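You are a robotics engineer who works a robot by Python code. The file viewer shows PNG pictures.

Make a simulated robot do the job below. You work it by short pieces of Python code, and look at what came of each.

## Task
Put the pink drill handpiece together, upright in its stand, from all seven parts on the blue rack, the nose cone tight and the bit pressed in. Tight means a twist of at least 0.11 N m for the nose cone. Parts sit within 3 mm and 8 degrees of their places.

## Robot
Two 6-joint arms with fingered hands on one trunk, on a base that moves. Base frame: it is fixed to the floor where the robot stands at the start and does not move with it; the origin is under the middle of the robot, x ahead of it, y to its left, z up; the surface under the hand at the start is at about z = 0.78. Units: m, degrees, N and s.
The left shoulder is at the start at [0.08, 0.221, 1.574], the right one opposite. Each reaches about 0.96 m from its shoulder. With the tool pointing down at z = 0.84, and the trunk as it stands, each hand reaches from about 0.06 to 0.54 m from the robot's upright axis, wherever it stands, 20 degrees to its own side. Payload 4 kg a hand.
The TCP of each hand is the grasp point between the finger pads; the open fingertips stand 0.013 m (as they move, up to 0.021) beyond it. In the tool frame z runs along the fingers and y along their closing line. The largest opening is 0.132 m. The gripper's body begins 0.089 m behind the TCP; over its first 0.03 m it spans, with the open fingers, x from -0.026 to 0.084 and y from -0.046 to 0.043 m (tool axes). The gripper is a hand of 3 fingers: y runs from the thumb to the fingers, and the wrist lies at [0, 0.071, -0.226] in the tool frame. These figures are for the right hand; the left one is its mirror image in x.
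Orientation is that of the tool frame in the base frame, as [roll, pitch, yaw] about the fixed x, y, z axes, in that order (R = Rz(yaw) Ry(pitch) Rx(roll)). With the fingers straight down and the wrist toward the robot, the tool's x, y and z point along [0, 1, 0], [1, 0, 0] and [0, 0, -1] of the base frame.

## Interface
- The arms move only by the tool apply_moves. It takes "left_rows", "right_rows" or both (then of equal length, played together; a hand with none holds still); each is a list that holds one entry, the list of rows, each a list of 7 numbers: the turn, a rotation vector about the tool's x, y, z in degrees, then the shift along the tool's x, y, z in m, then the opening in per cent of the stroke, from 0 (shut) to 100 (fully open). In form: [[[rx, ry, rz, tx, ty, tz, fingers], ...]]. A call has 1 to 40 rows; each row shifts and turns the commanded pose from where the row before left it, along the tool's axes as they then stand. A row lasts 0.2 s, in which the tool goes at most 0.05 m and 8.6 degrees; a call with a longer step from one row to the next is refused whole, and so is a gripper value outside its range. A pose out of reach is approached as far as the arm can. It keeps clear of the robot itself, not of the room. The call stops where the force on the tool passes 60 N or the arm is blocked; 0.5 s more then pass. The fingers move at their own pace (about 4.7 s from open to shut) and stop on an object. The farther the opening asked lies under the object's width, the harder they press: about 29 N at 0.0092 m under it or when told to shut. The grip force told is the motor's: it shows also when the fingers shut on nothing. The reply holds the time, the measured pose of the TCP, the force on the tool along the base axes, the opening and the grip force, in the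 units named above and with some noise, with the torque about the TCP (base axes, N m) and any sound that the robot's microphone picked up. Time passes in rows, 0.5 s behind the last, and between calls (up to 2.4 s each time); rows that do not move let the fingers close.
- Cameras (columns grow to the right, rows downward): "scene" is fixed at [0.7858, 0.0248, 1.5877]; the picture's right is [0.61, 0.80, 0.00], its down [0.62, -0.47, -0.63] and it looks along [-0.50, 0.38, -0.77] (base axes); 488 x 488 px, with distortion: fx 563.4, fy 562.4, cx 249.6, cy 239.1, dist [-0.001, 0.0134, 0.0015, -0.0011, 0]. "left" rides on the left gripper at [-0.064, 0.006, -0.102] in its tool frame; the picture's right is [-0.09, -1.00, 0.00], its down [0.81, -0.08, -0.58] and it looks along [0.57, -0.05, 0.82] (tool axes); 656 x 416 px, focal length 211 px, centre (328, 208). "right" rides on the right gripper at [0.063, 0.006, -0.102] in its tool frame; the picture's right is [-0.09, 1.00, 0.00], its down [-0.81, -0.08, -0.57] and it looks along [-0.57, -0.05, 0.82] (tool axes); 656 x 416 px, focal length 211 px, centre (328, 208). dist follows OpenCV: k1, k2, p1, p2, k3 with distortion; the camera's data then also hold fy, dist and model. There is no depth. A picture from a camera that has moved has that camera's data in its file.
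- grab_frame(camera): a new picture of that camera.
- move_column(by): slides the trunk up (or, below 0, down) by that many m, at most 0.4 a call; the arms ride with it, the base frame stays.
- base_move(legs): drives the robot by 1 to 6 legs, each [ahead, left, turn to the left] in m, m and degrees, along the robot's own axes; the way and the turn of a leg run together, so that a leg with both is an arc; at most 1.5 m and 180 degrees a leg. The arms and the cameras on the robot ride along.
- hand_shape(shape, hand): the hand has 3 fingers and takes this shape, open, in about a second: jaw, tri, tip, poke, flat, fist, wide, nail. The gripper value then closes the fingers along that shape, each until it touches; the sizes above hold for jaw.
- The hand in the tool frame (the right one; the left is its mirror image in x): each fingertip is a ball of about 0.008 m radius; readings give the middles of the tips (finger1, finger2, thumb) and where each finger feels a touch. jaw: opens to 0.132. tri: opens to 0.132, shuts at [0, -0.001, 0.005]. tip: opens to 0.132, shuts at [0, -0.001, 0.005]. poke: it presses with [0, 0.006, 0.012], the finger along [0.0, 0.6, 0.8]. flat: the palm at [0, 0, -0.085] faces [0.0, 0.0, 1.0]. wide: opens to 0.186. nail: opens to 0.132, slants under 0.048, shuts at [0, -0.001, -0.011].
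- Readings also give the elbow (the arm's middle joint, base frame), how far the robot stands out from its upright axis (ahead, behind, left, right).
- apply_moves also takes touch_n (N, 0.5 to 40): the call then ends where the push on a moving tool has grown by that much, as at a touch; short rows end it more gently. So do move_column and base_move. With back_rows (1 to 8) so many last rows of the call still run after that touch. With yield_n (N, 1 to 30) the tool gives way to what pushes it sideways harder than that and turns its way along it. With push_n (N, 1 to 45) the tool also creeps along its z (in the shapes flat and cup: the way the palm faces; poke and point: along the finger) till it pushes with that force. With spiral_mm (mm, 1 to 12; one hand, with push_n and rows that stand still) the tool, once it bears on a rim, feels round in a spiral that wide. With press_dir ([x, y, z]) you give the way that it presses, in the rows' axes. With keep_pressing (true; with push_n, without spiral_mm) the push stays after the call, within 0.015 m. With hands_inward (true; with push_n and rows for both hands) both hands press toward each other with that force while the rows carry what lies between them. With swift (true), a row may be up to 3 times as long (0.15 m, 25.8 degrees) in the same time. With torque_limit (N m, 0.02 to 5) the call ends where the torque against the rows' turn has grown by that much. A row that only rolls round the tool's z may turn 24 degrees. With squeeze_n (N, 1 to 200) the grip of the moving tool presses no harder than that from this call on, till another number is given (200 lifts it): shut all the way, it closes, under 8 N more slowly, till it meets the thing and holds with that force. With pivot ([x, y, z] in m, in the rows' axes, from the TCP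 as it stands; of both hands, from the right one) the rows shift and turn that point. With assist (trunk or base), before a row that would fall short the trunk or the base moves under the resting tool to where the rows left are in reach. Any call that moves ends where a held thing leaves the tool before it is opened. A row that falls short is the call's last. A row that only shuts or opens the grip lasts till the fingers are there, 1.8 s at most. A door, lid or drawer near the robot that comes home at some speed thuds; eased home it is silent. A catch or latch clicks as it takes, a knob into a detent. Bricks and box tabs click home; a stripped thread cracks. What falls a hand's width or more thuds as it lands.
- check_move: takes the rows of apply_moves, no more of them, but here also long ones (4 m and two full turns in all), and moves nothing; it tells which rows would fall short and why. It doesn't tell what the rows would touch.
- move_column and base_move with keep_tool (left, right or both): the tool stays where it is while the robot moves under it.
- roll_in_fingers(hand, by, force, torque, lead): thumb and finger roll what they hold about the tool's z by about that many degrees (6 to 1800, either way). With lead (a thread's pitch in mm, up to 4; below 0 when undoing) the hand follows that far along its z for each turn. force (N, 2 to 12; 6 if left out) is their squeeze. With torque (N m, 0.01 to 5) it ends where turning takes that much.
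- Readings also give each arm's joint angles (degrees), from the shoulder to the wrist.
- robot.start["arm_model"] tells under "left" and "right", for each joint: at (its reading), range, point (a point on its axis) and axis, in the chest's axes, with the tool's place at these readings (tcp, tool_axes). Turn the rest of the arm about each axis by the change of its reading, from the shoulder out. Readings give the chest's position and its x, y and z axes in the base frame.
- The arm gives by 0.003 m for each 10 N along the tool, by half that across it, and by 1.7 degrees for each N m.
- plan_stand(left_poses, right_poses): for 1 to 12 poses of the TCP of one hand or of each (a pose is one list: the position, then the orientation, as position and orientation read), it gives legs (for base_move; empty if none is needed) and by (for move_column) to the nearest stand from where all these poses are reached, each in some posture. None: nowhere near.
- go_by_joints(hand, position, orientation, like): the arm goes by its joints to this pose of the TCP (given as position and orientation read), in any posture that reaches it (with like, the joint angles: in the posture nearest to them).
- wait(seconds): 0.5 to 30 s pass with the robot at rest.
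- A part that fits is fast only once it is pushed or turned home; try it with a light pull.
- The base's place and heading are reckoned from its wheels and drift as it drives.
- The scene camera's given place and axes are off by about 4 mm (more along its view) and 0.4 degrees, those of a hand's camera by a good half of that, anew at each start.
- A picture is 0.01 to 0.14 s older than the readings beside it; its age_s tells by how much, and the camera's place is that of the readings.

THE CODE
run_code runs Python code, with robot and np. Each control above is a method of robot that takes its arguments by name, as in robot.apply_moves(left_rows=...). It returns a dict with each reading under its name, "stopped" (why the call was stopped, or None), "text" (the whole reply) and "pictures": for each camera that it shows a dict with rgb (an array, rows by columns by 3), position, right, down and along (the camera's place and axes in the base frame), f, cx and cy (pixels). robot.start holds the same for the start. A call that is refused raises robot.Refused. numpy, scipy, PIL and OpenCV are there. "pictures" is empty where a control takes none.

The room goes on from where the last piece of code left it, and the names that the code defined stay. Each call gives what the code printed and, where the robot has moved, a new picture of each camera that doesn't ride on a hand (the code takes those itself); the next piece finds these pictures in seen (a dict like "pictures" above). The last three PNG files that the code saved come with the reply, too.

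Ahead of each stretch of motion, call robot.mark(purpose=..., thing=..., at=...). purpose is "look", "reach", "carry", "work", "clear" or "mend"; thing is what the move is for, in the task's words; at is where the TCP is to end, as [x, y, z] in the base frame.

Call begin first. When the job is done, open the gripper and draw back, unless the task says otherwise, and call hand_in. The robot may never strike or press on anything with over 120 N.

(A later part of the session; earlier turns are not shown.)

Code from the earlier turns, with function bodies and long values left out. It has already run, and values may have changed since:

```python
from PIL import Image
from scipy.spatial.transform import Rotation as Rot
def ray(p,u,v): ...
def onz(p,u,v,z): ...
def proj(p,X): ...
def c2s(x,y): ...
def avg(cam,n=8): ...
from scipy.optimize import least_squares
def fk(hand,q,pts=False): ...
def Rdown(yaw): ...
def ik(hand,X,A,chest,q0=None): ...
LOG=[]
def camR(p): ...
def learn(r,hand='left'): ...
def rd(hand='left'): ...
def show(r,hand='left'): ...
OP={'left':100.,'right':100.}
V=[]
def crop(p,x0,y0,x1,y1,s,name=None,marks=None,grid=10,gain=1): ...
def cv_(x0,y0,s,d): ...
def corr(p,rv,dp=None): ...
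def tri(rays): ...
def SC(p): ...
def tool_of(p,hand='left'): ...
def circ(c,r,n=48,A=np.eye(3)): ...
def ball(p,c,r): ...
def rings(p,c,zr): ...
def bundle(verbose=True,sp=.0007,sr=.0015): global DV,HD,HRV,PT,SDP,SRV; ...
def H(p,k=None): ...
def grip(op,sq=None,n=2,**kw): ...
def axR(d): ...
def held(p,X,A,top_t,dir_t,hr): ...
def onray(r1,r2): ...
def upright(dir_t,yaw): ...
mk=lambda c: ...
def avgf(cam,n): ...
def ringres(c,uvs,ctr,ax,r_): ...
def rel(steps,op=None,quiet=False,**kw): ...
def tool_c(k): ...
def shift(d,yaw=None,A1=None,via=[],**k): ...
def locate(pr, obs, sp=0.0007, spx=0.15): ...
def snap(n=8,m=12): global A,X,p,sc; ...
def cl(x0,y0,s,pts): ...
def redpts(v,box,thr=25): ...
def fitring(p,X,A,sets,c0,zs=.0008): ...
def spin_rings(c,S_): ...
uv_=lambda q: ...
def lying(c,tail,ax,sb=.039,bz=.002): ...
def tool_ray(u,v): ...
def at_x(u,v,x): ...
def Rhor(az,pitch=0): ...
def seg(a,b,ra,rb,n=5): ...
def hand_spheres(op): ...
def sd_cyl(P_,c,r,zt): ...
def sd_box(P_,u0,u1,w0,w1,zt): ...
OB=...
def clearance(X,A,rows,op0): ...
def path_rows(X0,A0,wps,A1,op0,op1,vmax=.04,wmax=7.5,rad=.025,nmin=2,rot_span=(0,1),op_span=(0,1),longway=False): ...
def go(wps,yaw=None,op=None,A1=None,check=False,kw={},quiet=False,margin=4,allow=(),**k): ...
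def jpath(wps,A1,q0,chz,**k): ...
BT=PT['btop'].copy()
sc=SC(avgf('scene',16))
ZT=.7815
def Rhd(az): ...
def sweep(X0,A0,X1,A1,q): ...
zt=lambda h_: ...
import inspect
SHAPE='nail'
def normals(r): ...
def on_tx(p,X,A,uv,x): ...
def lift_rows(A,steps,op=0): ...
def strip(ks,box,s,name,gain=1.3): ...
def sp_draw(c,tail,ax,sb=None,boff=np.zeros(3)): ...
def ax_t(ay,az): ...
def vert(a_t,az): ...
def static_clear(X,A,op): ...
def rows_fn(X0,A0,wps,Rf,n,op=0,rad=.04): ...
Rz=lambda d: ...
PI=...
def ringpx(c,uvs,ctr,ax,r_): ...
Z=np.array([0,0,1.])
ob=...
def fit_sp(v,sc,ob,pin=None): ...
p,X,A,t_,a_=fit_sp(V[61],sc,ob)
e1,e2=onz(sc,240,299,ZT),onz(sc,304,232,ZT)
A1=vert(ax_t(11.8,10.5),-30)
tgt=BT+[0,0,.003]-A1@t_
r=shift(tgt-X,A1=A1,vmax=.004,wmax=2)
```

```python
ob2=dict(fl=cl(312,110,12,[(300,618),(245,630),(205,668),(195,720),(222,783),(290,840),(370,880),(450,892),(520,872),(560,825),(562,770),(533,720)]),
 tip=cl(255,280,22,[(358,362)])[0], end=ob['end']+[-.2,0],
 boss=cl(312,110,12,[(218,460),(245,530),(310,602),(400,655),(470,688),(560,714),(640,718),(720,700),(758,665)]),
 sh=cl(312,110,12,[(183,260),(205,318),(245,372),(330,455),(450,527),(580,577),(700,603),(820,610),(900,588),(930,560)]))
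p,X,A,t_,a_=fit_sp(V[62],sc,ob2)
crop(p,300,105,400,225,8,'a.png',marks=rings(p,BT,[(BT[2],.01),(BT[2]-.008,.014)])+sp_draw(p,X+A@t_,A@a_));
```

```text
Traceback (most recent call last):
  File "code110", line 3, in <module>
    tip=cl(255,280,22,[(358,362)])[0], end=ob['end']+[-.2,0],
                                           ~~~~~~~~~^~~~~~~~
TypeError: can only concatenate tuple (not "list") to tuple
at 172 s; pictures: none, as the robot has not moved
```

```python
ob2=dict(fl=cl(312,110,12,[(300,618),(245,630),(205,668),(195,720),(222,783),(290,840),(370,880),(450,892),(520,872),(560,825),(562,770),(533,720)]),
 tip=cl(255,280,22,[(358,362)])[0], end=np.array(ob['end'])+[-.2,0],
 boss=cl(312,110,12,[(218,460),(245,530),(310,602),(400,655),(470,688),(560,714),(640,718),(720,700),(758,665)]),
 sh=cl(312,110,12,[(183,260),(205,318),(245,372),(330,455),(450,527),(580,577),(700,603),(820,610),(900,588),(930,560)]))
p,X,A,t_,a_=fit_sp(V[62],sc,ob2)
crop(p,300,105,400,225,8,'a.png',marks=rings(p,BT,[(BT[2],.01),(BT[2]-.008,.014)])+sp_draw(p,X+A@t_,A@a_));
```

```text
x [ -1.4298  -0.3843   0.5797 -28.7315  -6.0954 -10.5437] [11.7587 14.7393] [ 7.7985 -0.0676  0.2733  0.3825 -0.1508] 
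sd [0.6949 0.1979 0.6588 0.3954 0.163  0.8954] [0.4267 0.672 ] 
res [-1.2 -0.3  0.5  0.4  0.1  0.5 -0.3 -0.8  0.4 -0.2 -0.2  0.8  0.6 -0.7 -0.5  0.2 -0.5  0.9  1.9 -0.2 -0.4 -0.1  0.3  0.1 -1.5  0.3  0.6  1.7  1.3
  0.9  0.9 -0.5 -2.3  0.1 -0.1 -0.3 -1.4 -1.5 -0.9 -0.3 -0.4 -0.   0.9 -0.1  0.2  0.3]
tail-BT [ 0.8321 -0.7837  3.028 ] axis [ 0.0609 -0.0379  0.9974]
at 172 s; pictures: a.png
```

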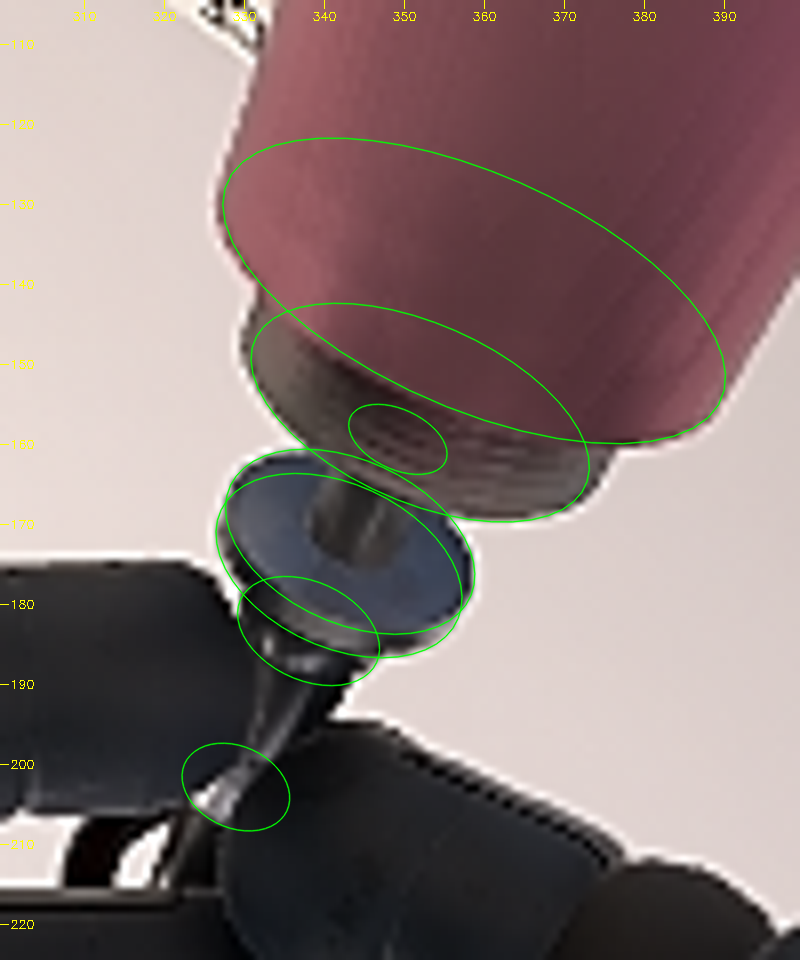

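```python
r=rel([[-.0007,.0007,-.001]]+[[-.00004,.00003,-.001]]*9,touch_n=1.5); normals(r)
snap()
crop(p,312,125,402,210,12,'a.png',gain=1.1)
crop(sc,255,280,287,328,22,'c.png',gain=1.3,marks=[proj(sc,BT)]);
```

```text
t 174.2 stop: stopped in row 6 (left hand): the force on the tool changed by as much as was asked; the commanded pose now lies on the row's line, as far along as the tool got
  position [0.46, 0.3203, 0.8983]; orientation [47.8, -74.7, 102.0]; force [-0.4, 0.0, 0.6]; moment [0.0, 0.04, -0.01]; opening 0.0; grip_force 11.9; shape nail; fingertips [[-0.0119, 0.0079, -0.0102], [0.012, 0.0013, -0.013], [0.0002, -0.0085, -0.0128]]; touch [[-0.0069, 0.001, -0.0038], None, [-0.0033, -0.0048, -0.0042]]; joint angles [44.9, -5.8, 0.0, 49.4, 136.3, -56.2, 133.7]; joints allow a turn about the tool's z of [30.0, -20.0]
  # chest position: [0.0023, 0.0024, 1.5238]
  # stopped in row 6 (left hand): the force on the tool changed by as much as was asked; the commanded pose now lies on the row's line, as far along as the tool got
    [-11.9   7.9 -10.2] [ 5.  -6.9  6.4] wedge 43.0
    [ 12.    1.3 -13. ] None
    [  0.2  -8.5 -12.8] [-3.5  3.7  8.6] wedge 67.0
view 63 [0.4591 0.3203 0.899 ]
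at 174 s; pictures: scene, a.png, c.png
```

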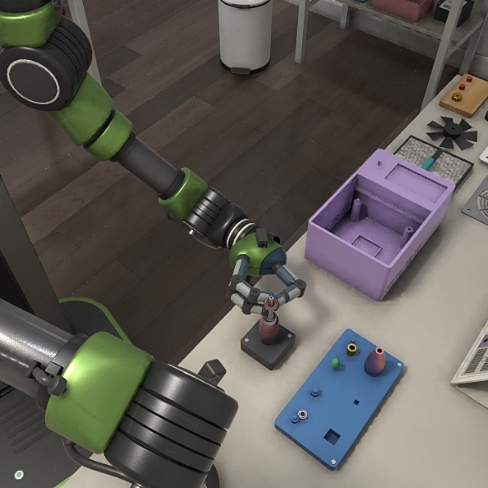

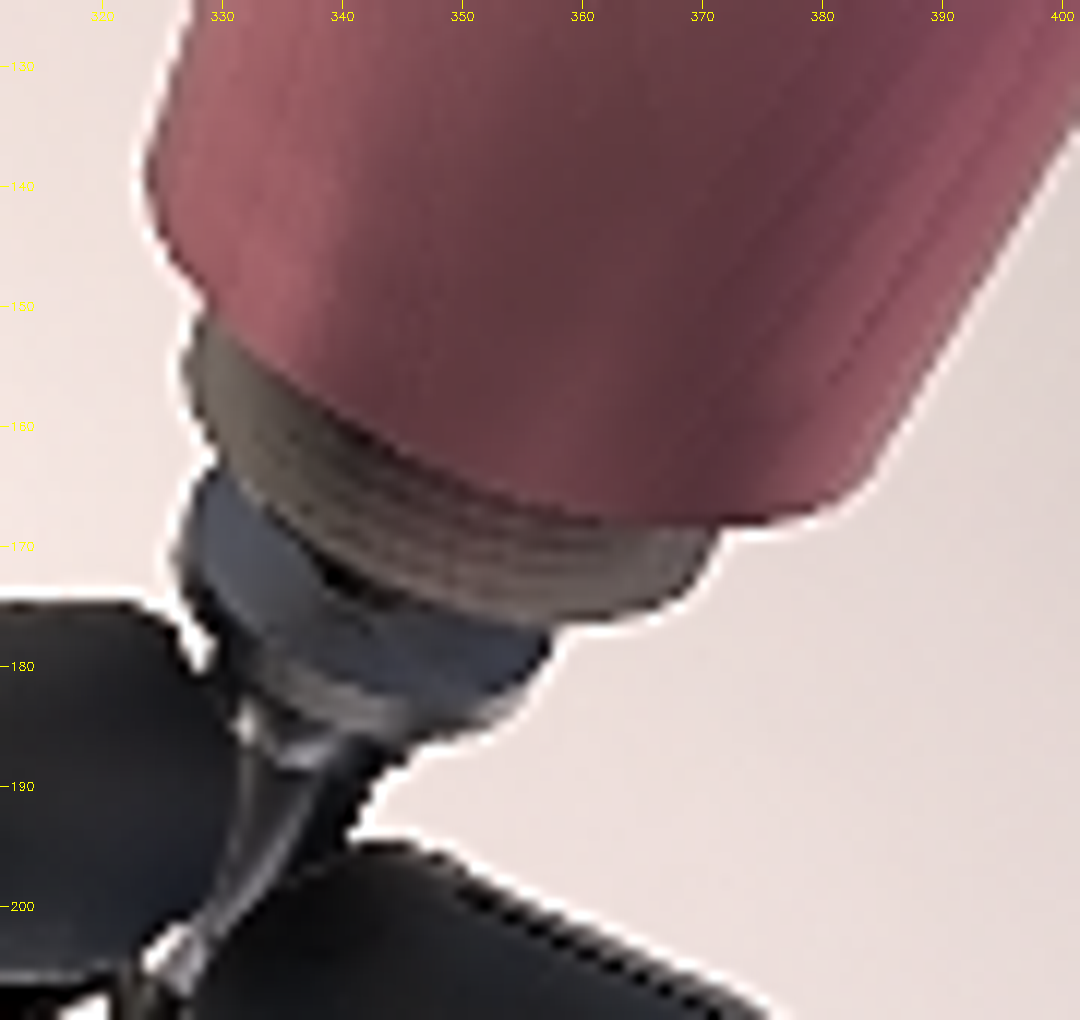

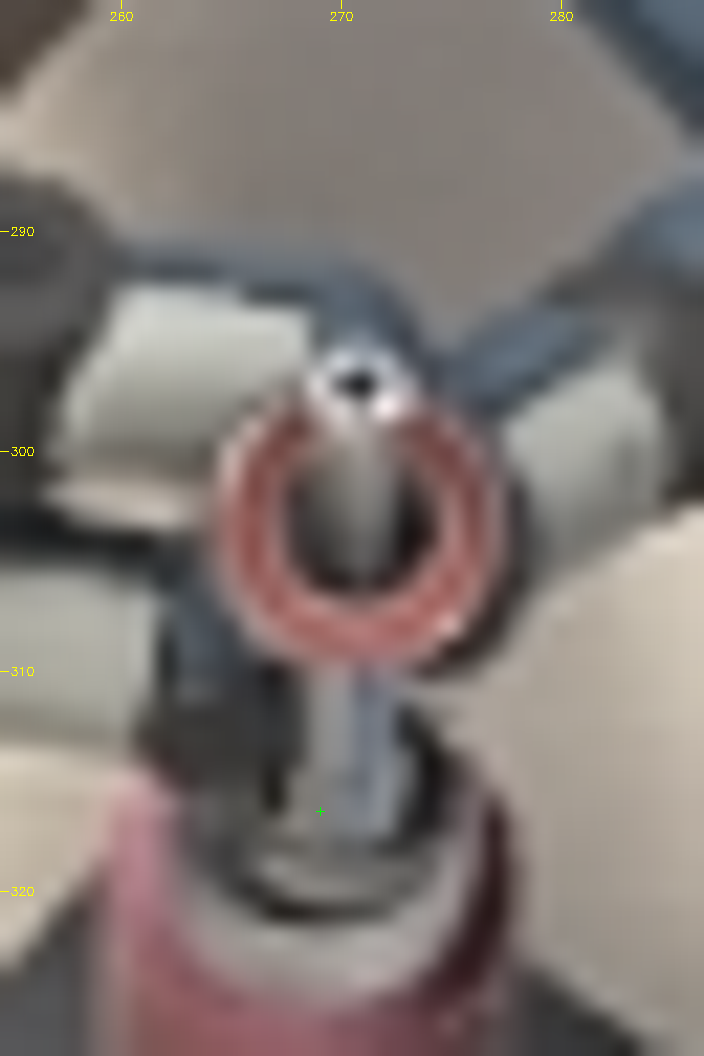

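```python
sc=SC(avgf('scene',30))
tl=BT.copy()
a=crop(sc,257,300,283,328,26,gain=1.7)
b=crop(sc,257,300,283,328,26,gain=1.7,marks=sp_draw(sc,tl,A@a_)[1:4]+[(q,(255,0,0)) for q in rings(sc,BT,[(BT[2],.01)])])
c=crop(sc,257,300,283,328,26,gain=1.7,marks=sp_draw(sc,tl+[.003,-.002,0],A@a_)[1:4])
Image.fromarray(np.hstack([a,b,c])).save('a.png')
ob3=dict(fl=cl(312,125,12,[(215,470),(190,510),(195,565),(250,635),(340,686),(430,708),(500,692),(545,650)]),
 tip=cl(255,280,22,[(356,385)])[0],
 boss=cl(312,125,12,[(184,370),(215,455),(270,520),(350,572),(450,607),(560,622),(630,618),(690,592)]),
 sh=cl(312,125,12,[(146,185),(165,250),(205,308),(300,390),(420,462),(560,510),(700,527),(800,520),(860,495)]))
p,X,A,t3,a3=fit_sp(V[63],sc,ob3)
```

```text
x [  0.1801  -0.9619  -0.0213 -27.7481  -5.8509  -8.6263] [12.1371 12.6844] [ 7.7    -0.1102  0.1287  0.3311 -0.0709] 
sd [0.7881 0.2289 0.7019 0.7464 0.2057 1.1553] [0.5738 0.9349] 
res [ 0.2 -0.8 -0.   0.2  0.4 -0.2 -0.2  0.2 -0.5  0.8 -0.1  0.  -0.7  0.4  1.7 -0.1  0.1 -0.1 -1.3  0.4  0.   0.4  1.3  1.6  0.4 -1.9  0.7 -0.2 -0.7
 -0.7 -1.2 -0.6  0.3 -0.  -0.5  0.1  0.  -0.4]
tail-BT [ 2.9598 -1.6427  0.6953] axis [ 0.0264 -0.0265  0.9993]
at 174 s; pictures: none, as the robot has not moved
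```

View /tmp/a.png

```text
The path /tmp/a.png does not exist. Please provide a valid path.
```

```python
import os; print(os.getcwd(),os.path.getsize('a.png'))
Image.fromarray(np.hstack([a,b,c])).resize((1521,546)).save('d.png')
```

```text
/workdir/runs/start0 351118
at 174 s; pictures: d.png
```

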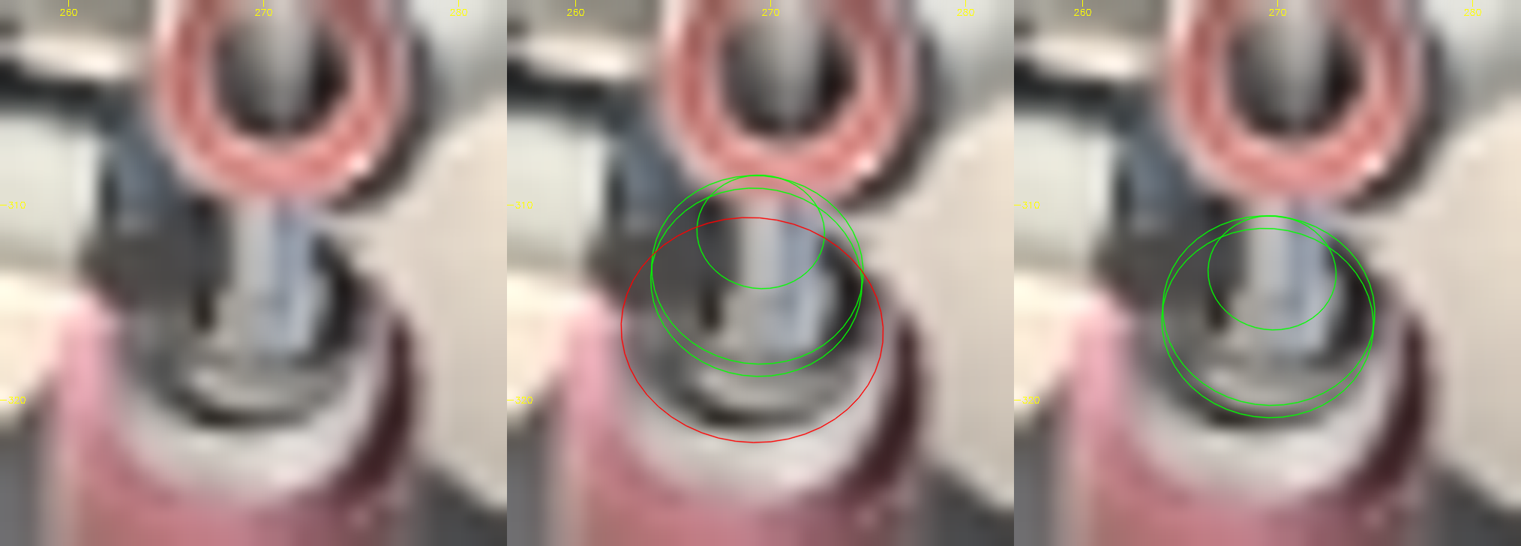

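```python
r=rel([[-.0003,.0002,.0012],[-.0025,.0015,.0002],[0,0,-.0005]]+[[0,0,-.001]]*7,touch_n=1.5); normals(r)
snap(8,20)
crop(p,312,125,402,210,10,'a.png',gain=1.1)
crop(sc,255,280,287,328,22,'c.png',gain=1.5,marks=[proj(sc,BT)]);
```

```text
t 176.6 stop: None
  position [0.4549, 0.3209, 0.8912]; orientation [47.8, -74.7, 102.0]; force [0.2, -0.2, -0.2]; moment [-0.02, -0.01, -0.03]; opening 0.0; grip_force 12.2; shape nail; fingertips [[-0.0119, 0.0079, -0.0102], [0.012, 0.0013, -0.013], [0.0002, -0.0085, -0.0128]]; touch [[-0.007, 0.0026, -0.0033], None, [-0.004, -0.0057, -0.0039]]; joint angles [45.9, -4.6, 0.0, 46.3, 136.2, -58.0, 132.7]; joints allow a turn about the tool's z of [20.0, -20.0]
  # chest position: [0.0023, 0.0024, 1.5238]
    [-11.9   7.9 -10.2] [ 4.9 -5.3  6.9] wedge 52.0
    [ 12.    1.3 -13. ] None
    [  0.2  -8.5 -12.8] [-4.2  2.8  8.9] wedge 73.0
view 64 [0.4563 0.3214 0.8907]
at 177 s; pictures: scene, a.png, c.png
```

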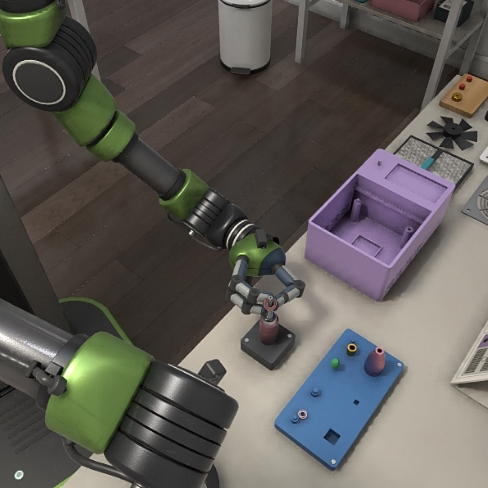

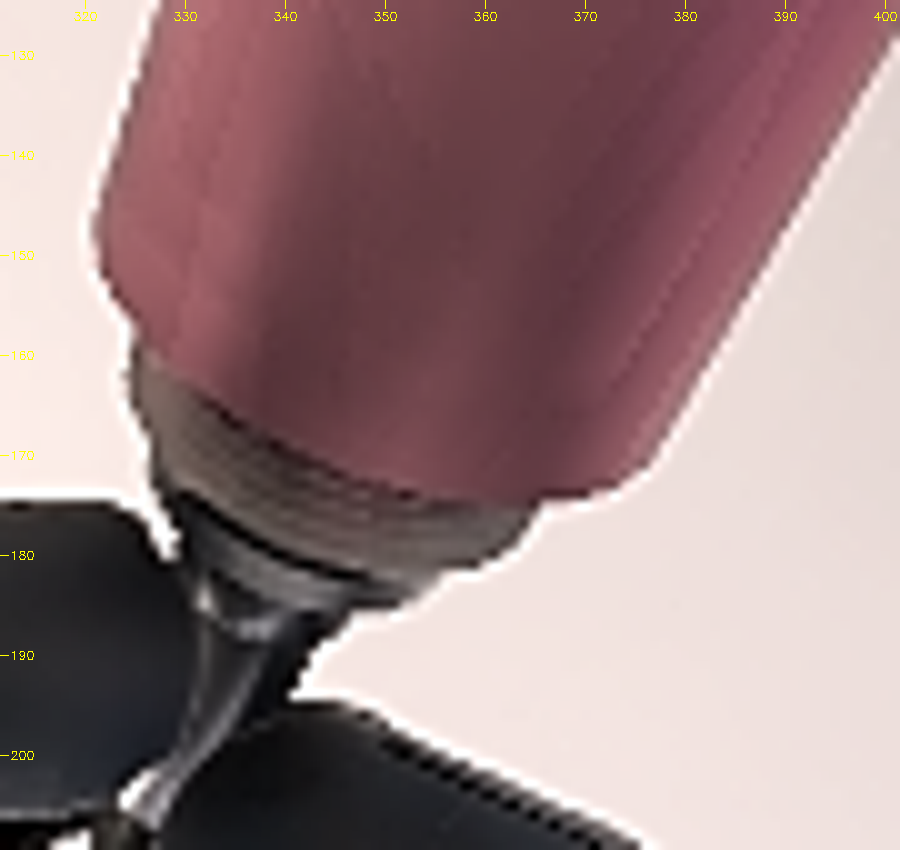

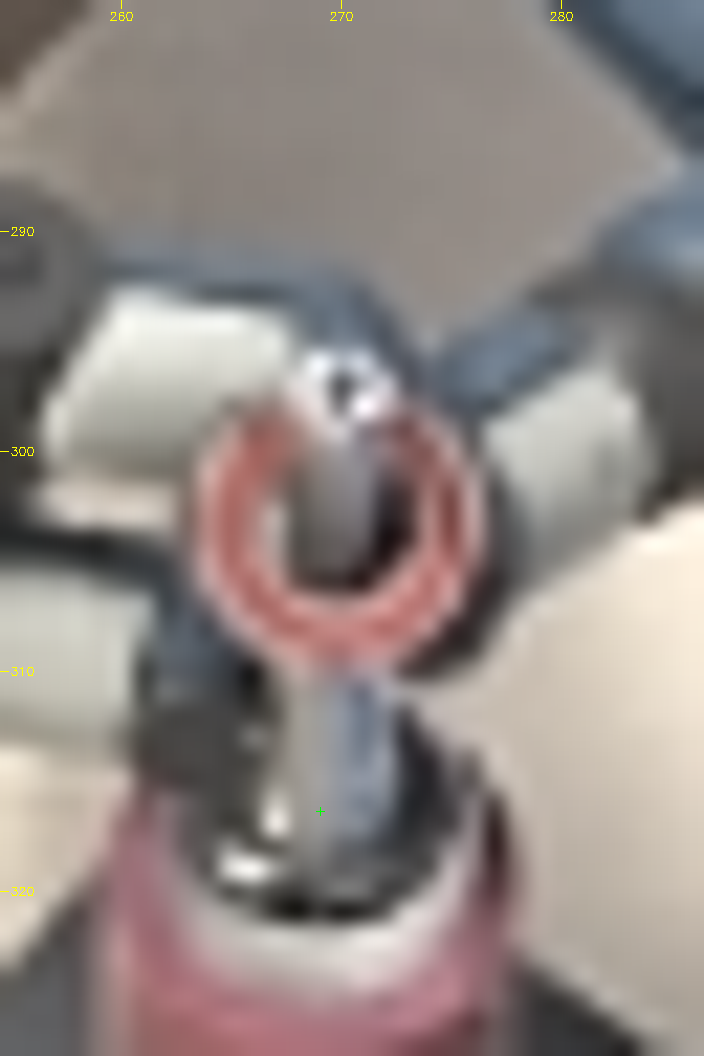

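```python
bk=-np.array([np.cos(np.radians(-30)),np.sin(np.radians(-30)),0])
X,A=rd(); robot.mark(purpose='clear',thing='spindle',at=list(X+bk*.012))
r=rel([[0,0,0]]*2+[bk*.001,bk*.002,bk*.003,bk*.003,bk*.003],op=20); normals(r)
snap(8,20)
crop(p,270,110,400,240,7,'a.png',gain=1.1)
crop(sc,255,280,287,328,22,'c.png',gain=1.3,marks=[np.array([270.4,296.7]),np.array([269.6,313.5])]);
```

```text
t 179.5 stop: None
  position [0.4452, 0.3278, 0.8926]; orientation [47.8, -74.7, 102.0]; force [-0.1, -0.1, -0.1]; moment [-0.04, 0.01, -0.01]; opening 0.0261; grip_force 0.0; shape nail; fingertips [[-0.012, 0.0206, -0.0111], [0.0126, 0.0209, -0.0106], [-0.0003, -0.0214, -0.0111]]; joint angles [49.2, -5.1, 0.0, 47.1, 132.7, -59.4, 134.7]; joints allow a turn about the tool's z of [20.0, -20.0]
  # chest position: [0.0023, 0.0025, 1.5238]
    [-12.   20.6 -11.1] None
    [ 12.6  20.9 -10.6] None
    [ -0.3 -21.4 -11.1] None
view 65 [0.4449 0.3278 0.8927]
at 179 s; pictures: scene, a.png, c.png
```

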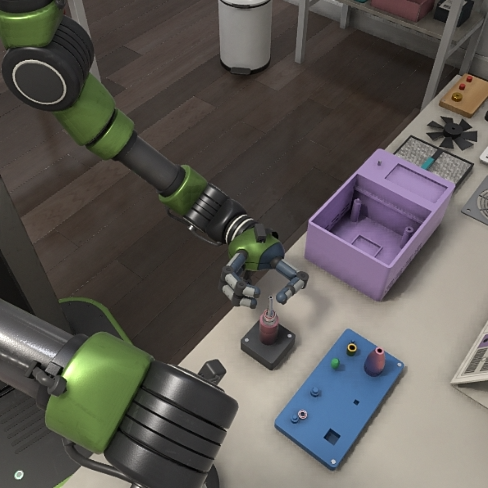

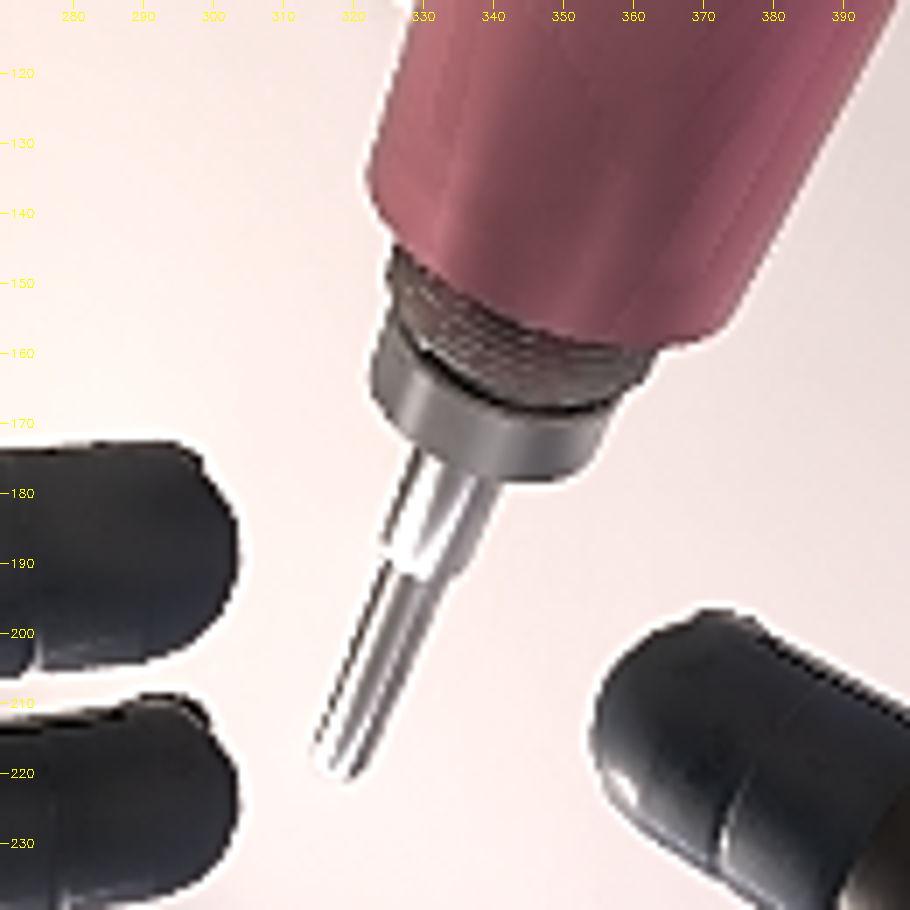

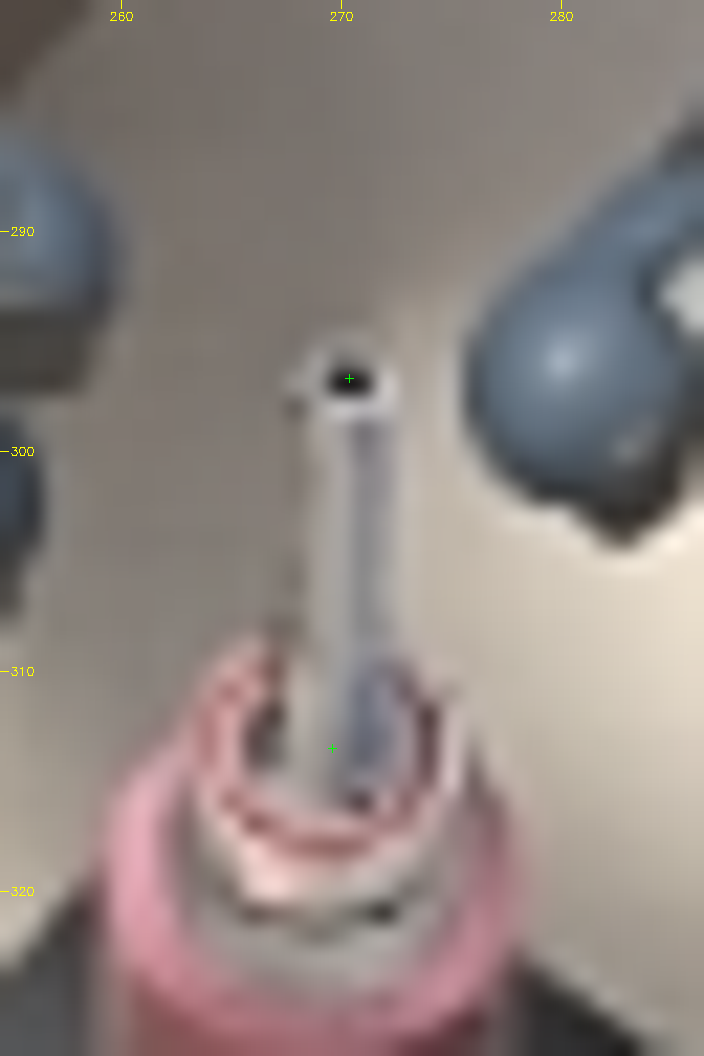

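```python
p54=H(V[54]);X54,A54=tool_of(V[54])
o=cv_(170,140,4,dict(dip=(367,147),pip=(42,272),pipR=(166,262),t1=(857,368),t1T=(880,297),t2=(1207,453),t2L=(1100,430)))
for k,x in dict(dip=-.0205,pip=-.022,pipR=-.022,t1=0,t1T=0,t2=-.0105,t2L=-.0105).items(): print(k,on_tx(p54,X54,A54,o[k],x)*1000)
c=H(V[65]); ob=dict(boss=cl(270,110,7,[(392,305),(420,345),(470,382),(540,406),(600,403)]),sh=cl(270,110,7,[(368,180),(392,240),(460,290),(560,333),(660,347),(725,330)]))
def f(x):
    c=H(V[65]);c['position']=c['position']+x
    return np.r_[x/.001,ringpx(c,ob['boss'],BT,Z,.0101)/.5,ringpx(c,ob['sh'],BT-Z*.008,Z,.0142)/.5]
s=least_squares(f,np.zeros(3),x_scale=.001);print(s.x*1000,s.fun);c['position']=c['position']+s.x
crop(c,290,120,390,230,9,'a.png',marks=rings(c,BT,[(BT[2]+h,r_) for h,r_ in [(-.008,.0142),(0,.0101),(.002,.0095),(.008,.0095),(.024,.004),(.052,.003)]]))
crop(c,480,0,656,130,6,'b.png');
```

```text
dip [-20.5     32.2259 -18.6833]
pip [-22.      50.6064 -46.9396]
pipR [-22.      42.0835 -44.3507]
t1 [  0.     -26.2115 -25.7144]
t1T [  0.     -32.7286 -10.6639]
t2 [-10.5    -52.9166 -46.5789]
t2L [-10.5    -43.333  -44.4705]
[ 0.3297 -0.4836 -0.353 ] [ 0.3297 -0.4836 -0.353  -0.1942 -0.2049 -0.772  -0.7503  0.3517  0.7314 -0.8093  0.3844  0.7827  0.8321 -0.5272]
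at 179 s; pictures: a.png, b.png
```

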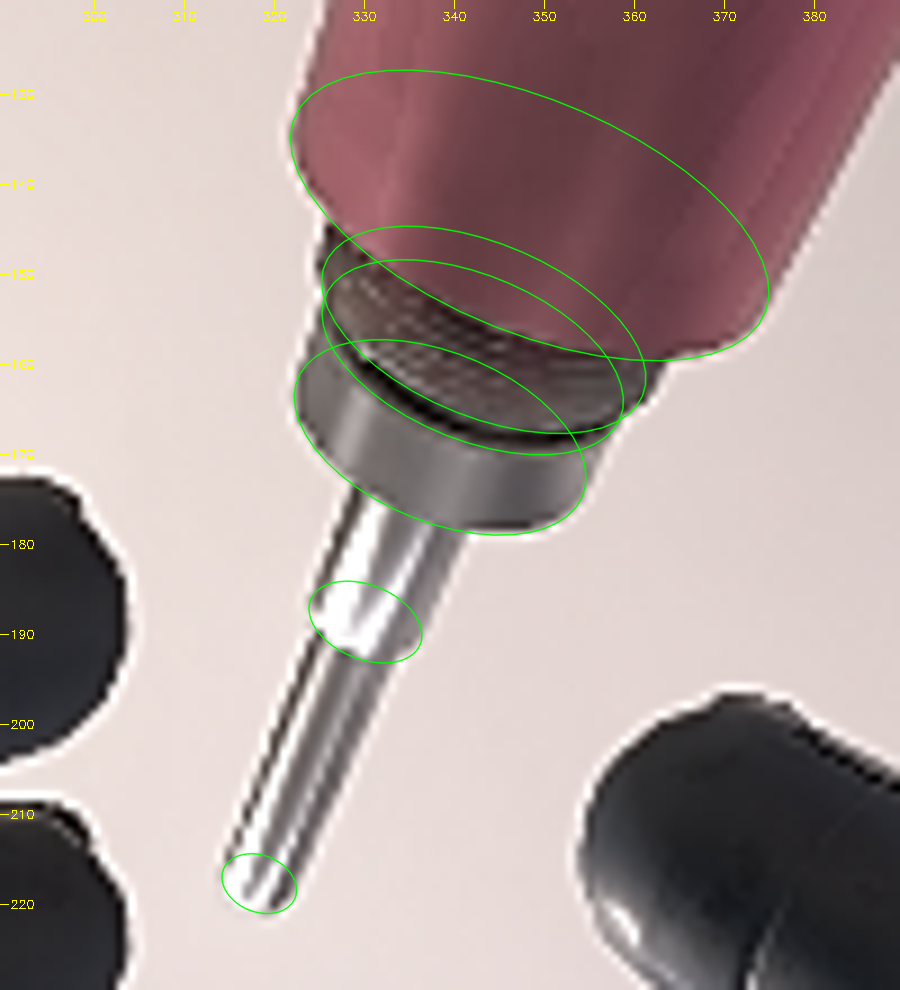

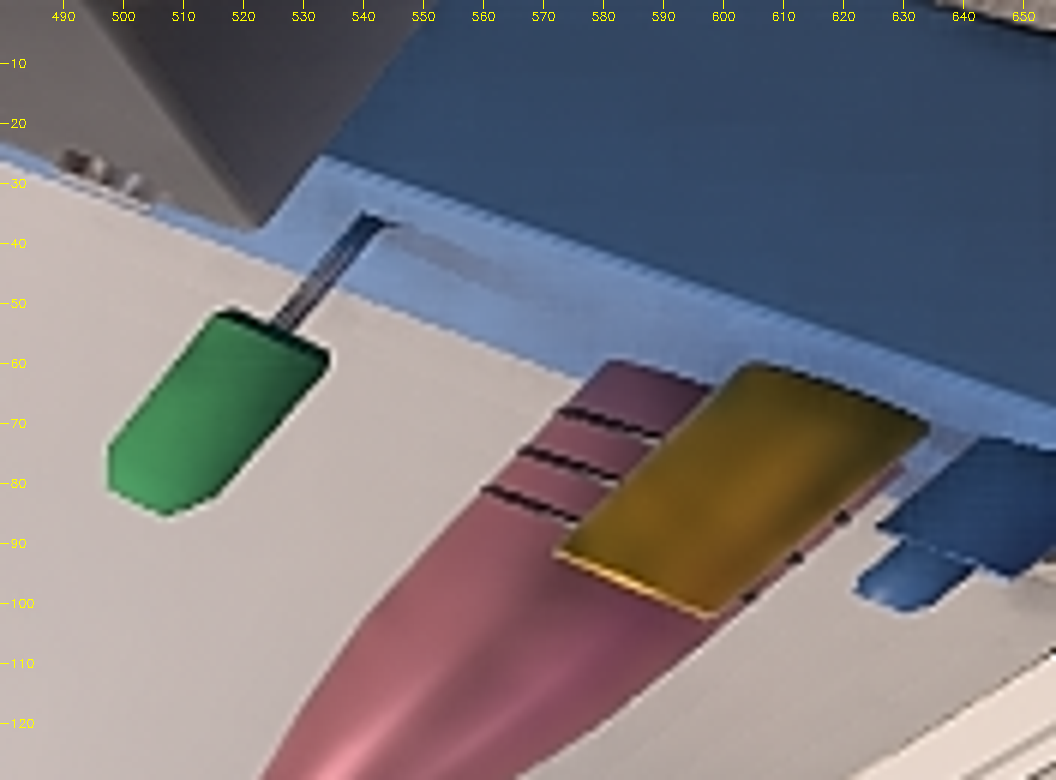

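```python
ZR=.797
m=rings(c,PT['bit'],[(ZR,.0015),(.8073,.005),(.819,.005),(.8223,.003)])+rings(c,PT['sleeve'],[(ZR,.007),(.8128,.007)])+rings(c,PT['pegsl'],[(ZR,.0052),(.8035,.0052),(.8035,.0028),(.8075,.0028)])
crop(c,480,10,656,120,6,'b.png',marks=m)
_hs=hand_spheres
def hand_spheres(op):
    if not(SHAPE=='nail' and op<37): return _hs(op)
    a=op*.00066+.0077; out=[]
    for s in (-1,1):
        out+=[seg((s*.012,a,-.0105),(s*.0125,a+.022,-.018),.0076,.0085),seg((s*.0125,a+.022,-.018),(s*.013,a*.6+.045,-.047),.009,.0105),seg((s*.013,a*.6+.045,-.047),(s*.015,.03,-.09),.012,.013)]
        out+=[seg((s*.0075,a-.0048,-.0038),(s*.0165,a-.0048,-.0038),.0008,.0008)]
    b=a+.001
    out+=[seg((0,-b,-.0123),(0,-b-.017,-.0255),.0083,.0095),seg((0,-b-.017,-.0255),(0,-b*.6-.047,-.0465),.0095,.0115),seg((0,-b*.6-.047,-.0465),(0,-.03,-.09),.013,.014),seg((-.004,-b+.003,-.0033),(.004,-b+.003,-.0033),.0008,.0008)]
    out+=[seg((0,-.02,-.115),(0,.02,-.115),.034,.034),seg((-.03,.006,-.11),(-.066,.006,-.106),.018,.022),seg((.03,0,-.11),(.042,0,-.095),.011,.011),seg((0,0,-.14),(0,.071,-.226),.045,.065)]
    return np.vstack(out)
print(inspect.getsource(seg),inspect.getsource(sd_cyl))
OB['spindle']=lambda q:np.minimum(sd_cyl(q,BT,.0045,.922),sd_cyl(q,BT,.01,.878))
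OB['bit']=lambda q:sd_cyl(q,PT['bit'],.0052,.8215)
OB['pegsl']=lambda q:np.minimum(sd_cyl(q,PT['pegsl'],.0053,.8037),sd_cyl(q,PT['pegsl'],.0028,.8075))
OB['pegs']=lambda q:np.minimum(sd_cyl(q,PT['pegs'],.0053,.8037),sd_cyl(q,PT['pegs'],.003,.8075))
OB['pegb']=lambda q:np.minimum(sd_cyl(q,PT['pegb'],.007,.8037),sd_cyl(q,PT['pegb'],.0046,.808))
for yaw in range(190,380,5):
    A1=Rdown(yaw); res=[]
    for op in (10,3):
        Xg=np.r_[PT['sleeve'][:2],.798]-A1@np.array([0,.003,0]); c_=static_clear(Xg,A1,op)
        res+=[(v,k) for k,v in c_.items() if k not in('sleeve','rack')]
    print(yaw,sorted(res)[:2],end=' | ')
print()
for sx in (1,-1):
  for yaw in range(0,360,10):
    A1=Rdown(yaw); res=[]
    for op in (10,4):
        Xg=np.r_[PT['bs'][:2],.7972]-A1@np.array([sx*.0054,-.001,0]); c_=static_clear(Xg,A1,op)
        res+=[(v,k) for k,v in c_.items() if k not in('sleeve','rack')]
    if sorted(res)[0][0]>0: print(sx,yaw,sorted(res)[:2])
```

```text
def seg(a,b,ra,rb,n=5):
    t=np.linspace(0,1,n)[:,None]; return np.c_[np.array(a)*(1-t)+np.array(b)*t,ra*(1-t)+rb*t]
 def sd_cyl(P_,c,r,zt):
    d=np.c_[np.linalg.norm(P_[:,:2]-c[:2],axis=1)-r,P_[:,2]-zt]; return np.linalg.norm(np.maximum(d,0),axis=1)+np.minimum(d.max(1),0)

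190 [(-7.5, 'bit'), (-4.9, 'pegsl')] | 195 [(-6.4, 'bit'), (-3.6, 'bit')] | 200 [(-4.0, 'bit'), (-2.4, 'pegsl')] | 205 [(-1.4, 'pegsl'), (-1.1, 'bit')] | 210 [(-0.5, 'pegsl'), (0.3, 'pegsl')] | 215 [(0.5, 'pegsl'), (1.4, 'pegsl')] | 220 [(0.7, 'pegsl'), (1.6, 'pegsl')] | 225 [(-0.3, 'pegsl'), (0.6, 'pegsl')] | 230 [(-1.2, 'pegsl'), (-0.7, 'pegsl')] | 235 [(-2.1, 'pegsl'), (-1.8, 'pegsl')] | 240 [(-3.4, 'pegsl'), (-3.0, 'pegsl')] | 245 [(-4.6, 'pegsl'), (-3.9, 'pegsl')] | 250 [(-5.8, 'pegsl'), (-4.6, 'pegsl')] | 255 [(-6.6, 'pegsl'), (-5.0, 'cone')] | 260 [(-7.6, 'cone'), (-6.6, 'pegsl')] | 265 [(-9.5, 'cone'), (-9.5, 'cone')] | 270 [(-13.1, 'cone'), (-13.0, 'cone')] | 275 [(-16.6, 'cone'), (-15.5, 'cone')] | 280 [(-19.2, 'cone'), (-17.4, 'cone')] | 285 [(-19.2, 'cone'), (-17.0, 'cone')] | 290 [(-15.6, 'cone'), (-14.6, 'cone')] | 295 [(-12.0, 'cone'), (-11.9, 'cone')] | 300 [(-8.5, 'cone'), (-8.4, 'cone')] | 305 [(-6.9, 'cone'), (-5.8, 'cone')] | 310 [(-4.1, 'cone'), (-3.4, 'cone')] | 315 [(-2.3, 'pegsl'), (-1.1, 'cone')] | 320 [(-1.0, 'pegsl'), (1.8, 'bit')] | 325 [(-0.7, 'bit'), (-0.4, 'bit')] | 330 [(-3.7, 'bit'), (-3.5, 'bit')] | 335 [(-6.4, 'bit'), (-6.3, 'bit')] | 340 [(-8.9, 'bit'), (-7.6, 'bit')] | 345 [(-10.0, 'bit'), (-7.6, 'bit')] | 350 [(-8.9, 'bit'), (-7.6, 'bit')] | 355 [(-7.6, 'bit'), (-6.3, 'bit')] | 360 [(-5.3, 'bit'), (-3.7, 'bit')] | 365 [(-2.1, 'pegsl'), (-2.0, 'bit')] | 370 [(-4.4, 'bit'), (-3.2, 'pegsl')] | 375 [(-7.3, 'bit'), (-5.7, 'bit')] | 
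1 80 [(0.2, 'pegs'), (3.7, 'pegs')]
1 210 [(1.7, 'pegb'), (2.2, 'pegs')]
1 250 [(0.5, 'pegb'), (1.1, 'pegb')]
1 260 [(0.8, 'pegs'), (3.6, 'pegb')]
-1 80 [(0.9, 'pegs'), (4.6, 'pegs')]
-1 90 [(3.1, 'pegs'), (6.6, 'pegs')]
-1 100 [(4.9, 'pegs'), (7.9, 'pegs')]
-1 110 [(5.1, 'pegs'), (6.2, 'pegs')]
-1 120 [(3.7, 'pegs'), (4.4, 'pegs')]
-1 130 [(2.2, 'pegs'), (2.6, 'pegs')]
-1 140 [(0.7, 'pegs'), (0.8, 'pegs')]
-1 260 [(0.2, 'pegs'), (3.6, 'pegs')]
at 179 s; pictures: b.png
```

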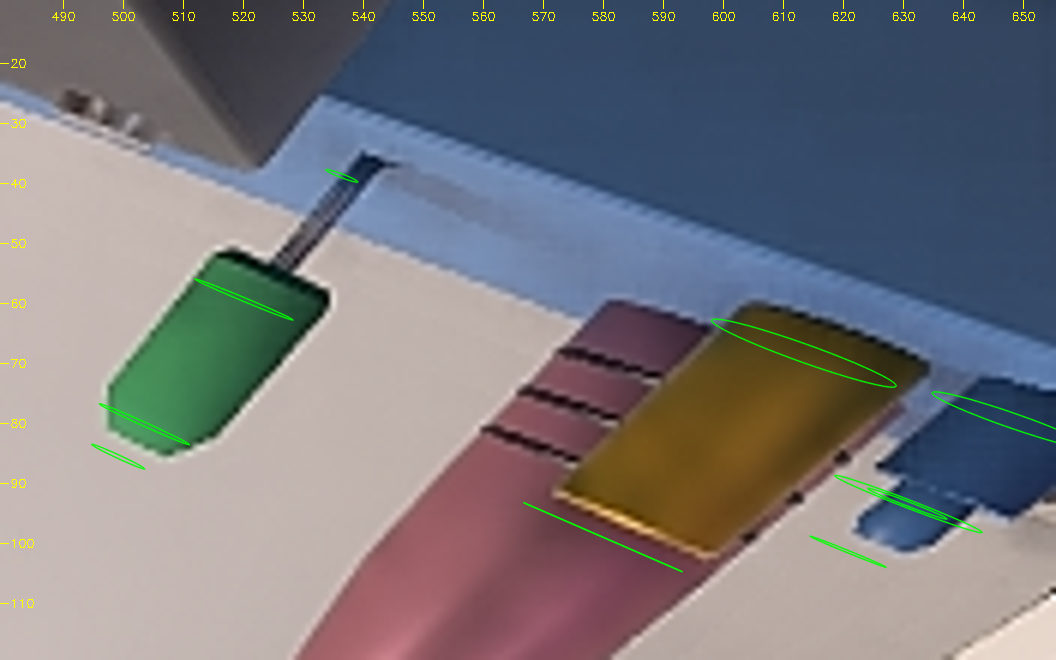

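```python
X,A=rd(); A1=Rdown(218); Xs=np.r_[PT['sleeve'][:2],.798]-A1@np.array([0,.002,0]); tgt=Xs+[0,0,.018]
dy=112; rest=Rot.from_matrix(A1.T@Rz(-dy)@A).as_rotvec(); print(np.degrees(rest))
g=PI([0,.25,.5,.75,1],[0,.2,.35,.62,1])
def Rf(u):
    k=1-np.clip((u-.06)/.84,0,1); return Rz(dy*k)@A1@Rot.from_rotvec(rest*g(k)).as_matrix()
rows=rows_fn(X,A,[X+bk*.018+[0,0,.03],(.455,.385,.955),(.54,.412,.89),tgt],Rf,34,op=20,rad=.035)
for i,q in enumerate(rows): q[6]=20 if i<20 else 11
c_=clearance(X,A,rows,20); print(c_,max(np.linalg.norm(q[:3]) for q in rows)); print(robot.check_move(left_rows=[rows])['text'])
print(clearance(X,A,rows[:1],20)['spindle'])
```

```text
[-9.2737 99.8929 -9.0349]
{'table': 8.8, 'stand': 40.0, 'rack': 23.2, 'box': 34.7, 'body': 12.3, 'cone': 14.0, 'bit': 13.4, 'sleeve': 8.7, 'rhand': 162.2, 'spindle': 11.7, 'pegsl': 15.2, 'pegs': 92.5, 'pegb': 55.5} 7.941240730734031
every row is in reach
left fingertips at the last pose, as now bent (base frame): [[0.546, 0.436, 0.826], [0.527, 0.421, 0.826], [0.563, 0.395, 0.827]]
11.7
at 179 s; pictures: scene
```

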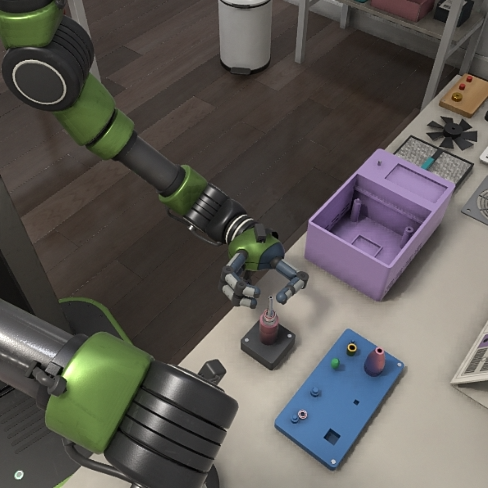

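```python
def per_row(X,A,rows,key):
    out=[]
    for rw in rows:
        X=X+A@np.array(rw[3:6]);A=A@Rot.from_rotvec(np.radians(rw[:3])).as_matrix(); out.append(static_clear(X,A,rw[6])[key])
    return out
pr_=per_row(X,A,rows,'spindle'); print(pr_); assert min(pr_[4:])>16
robot.mark(purpose='reach',thing='brass sleeve',at=[float(v) for v in Xs])
r=robot.apply_moves(left_rows=[rows]); LOG.append(r); OP['left']=11; show(r)
snap()
crop(p,270,130,400,260,7,'a.png',gain=1.2,marks=rings(p,PT['sleeve'],[(ZR,.007),(.8123,.007)])+[proj(p,PT['pegsl'])])
Image.fromarray(p['rgb'].astype(np.uint8)).save('b.png')
crop(sc,240,280,400,400,6,'c.png');
```

```text
[12.6, 16.0, 21.9, 25.3, 29.2, 31.5, 33.8, 37.5, 42.8, 48.6, 53.7, 56.8, 58.4, 59.2, 59.6, 60.4, 62.1, 64.8, 68.3, 72.8, 78.0, 83.1, 88.3, 91.8, 93.6, 95.5, 93.5, 85.6, 77.8, 72.3, 72.0, 72.4, 72.9, 73.1]
t 186.6 stop: None
  position [0.5502, 0.4119, 0.8146]; orientation [180.0, -0.1, -141.9]; force [0.1, 0.2, 0.3]; moment [0.0, -0.02, -0.01]; opening 0.0154; grip_force 0.0; shape nail; fingertips [[-0.0122, 0.0156, -0.0107], [0.0119, 0.0149, -0.0112], [-0.0001, -0.0162, -0.0119]]; joint angles [30.0, 22.8, 0.0, 47.6, 42.7, -70.0, 82.9]; joints allow a turn about the tool's z of [30.0, -70.0]
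  # chest position: [0.0055, 0.0024, 1.522]
view 66 [0.5506 0.4102 0.8144]
at 187 s; pictures: scene, a.png, b.png, c.png
```

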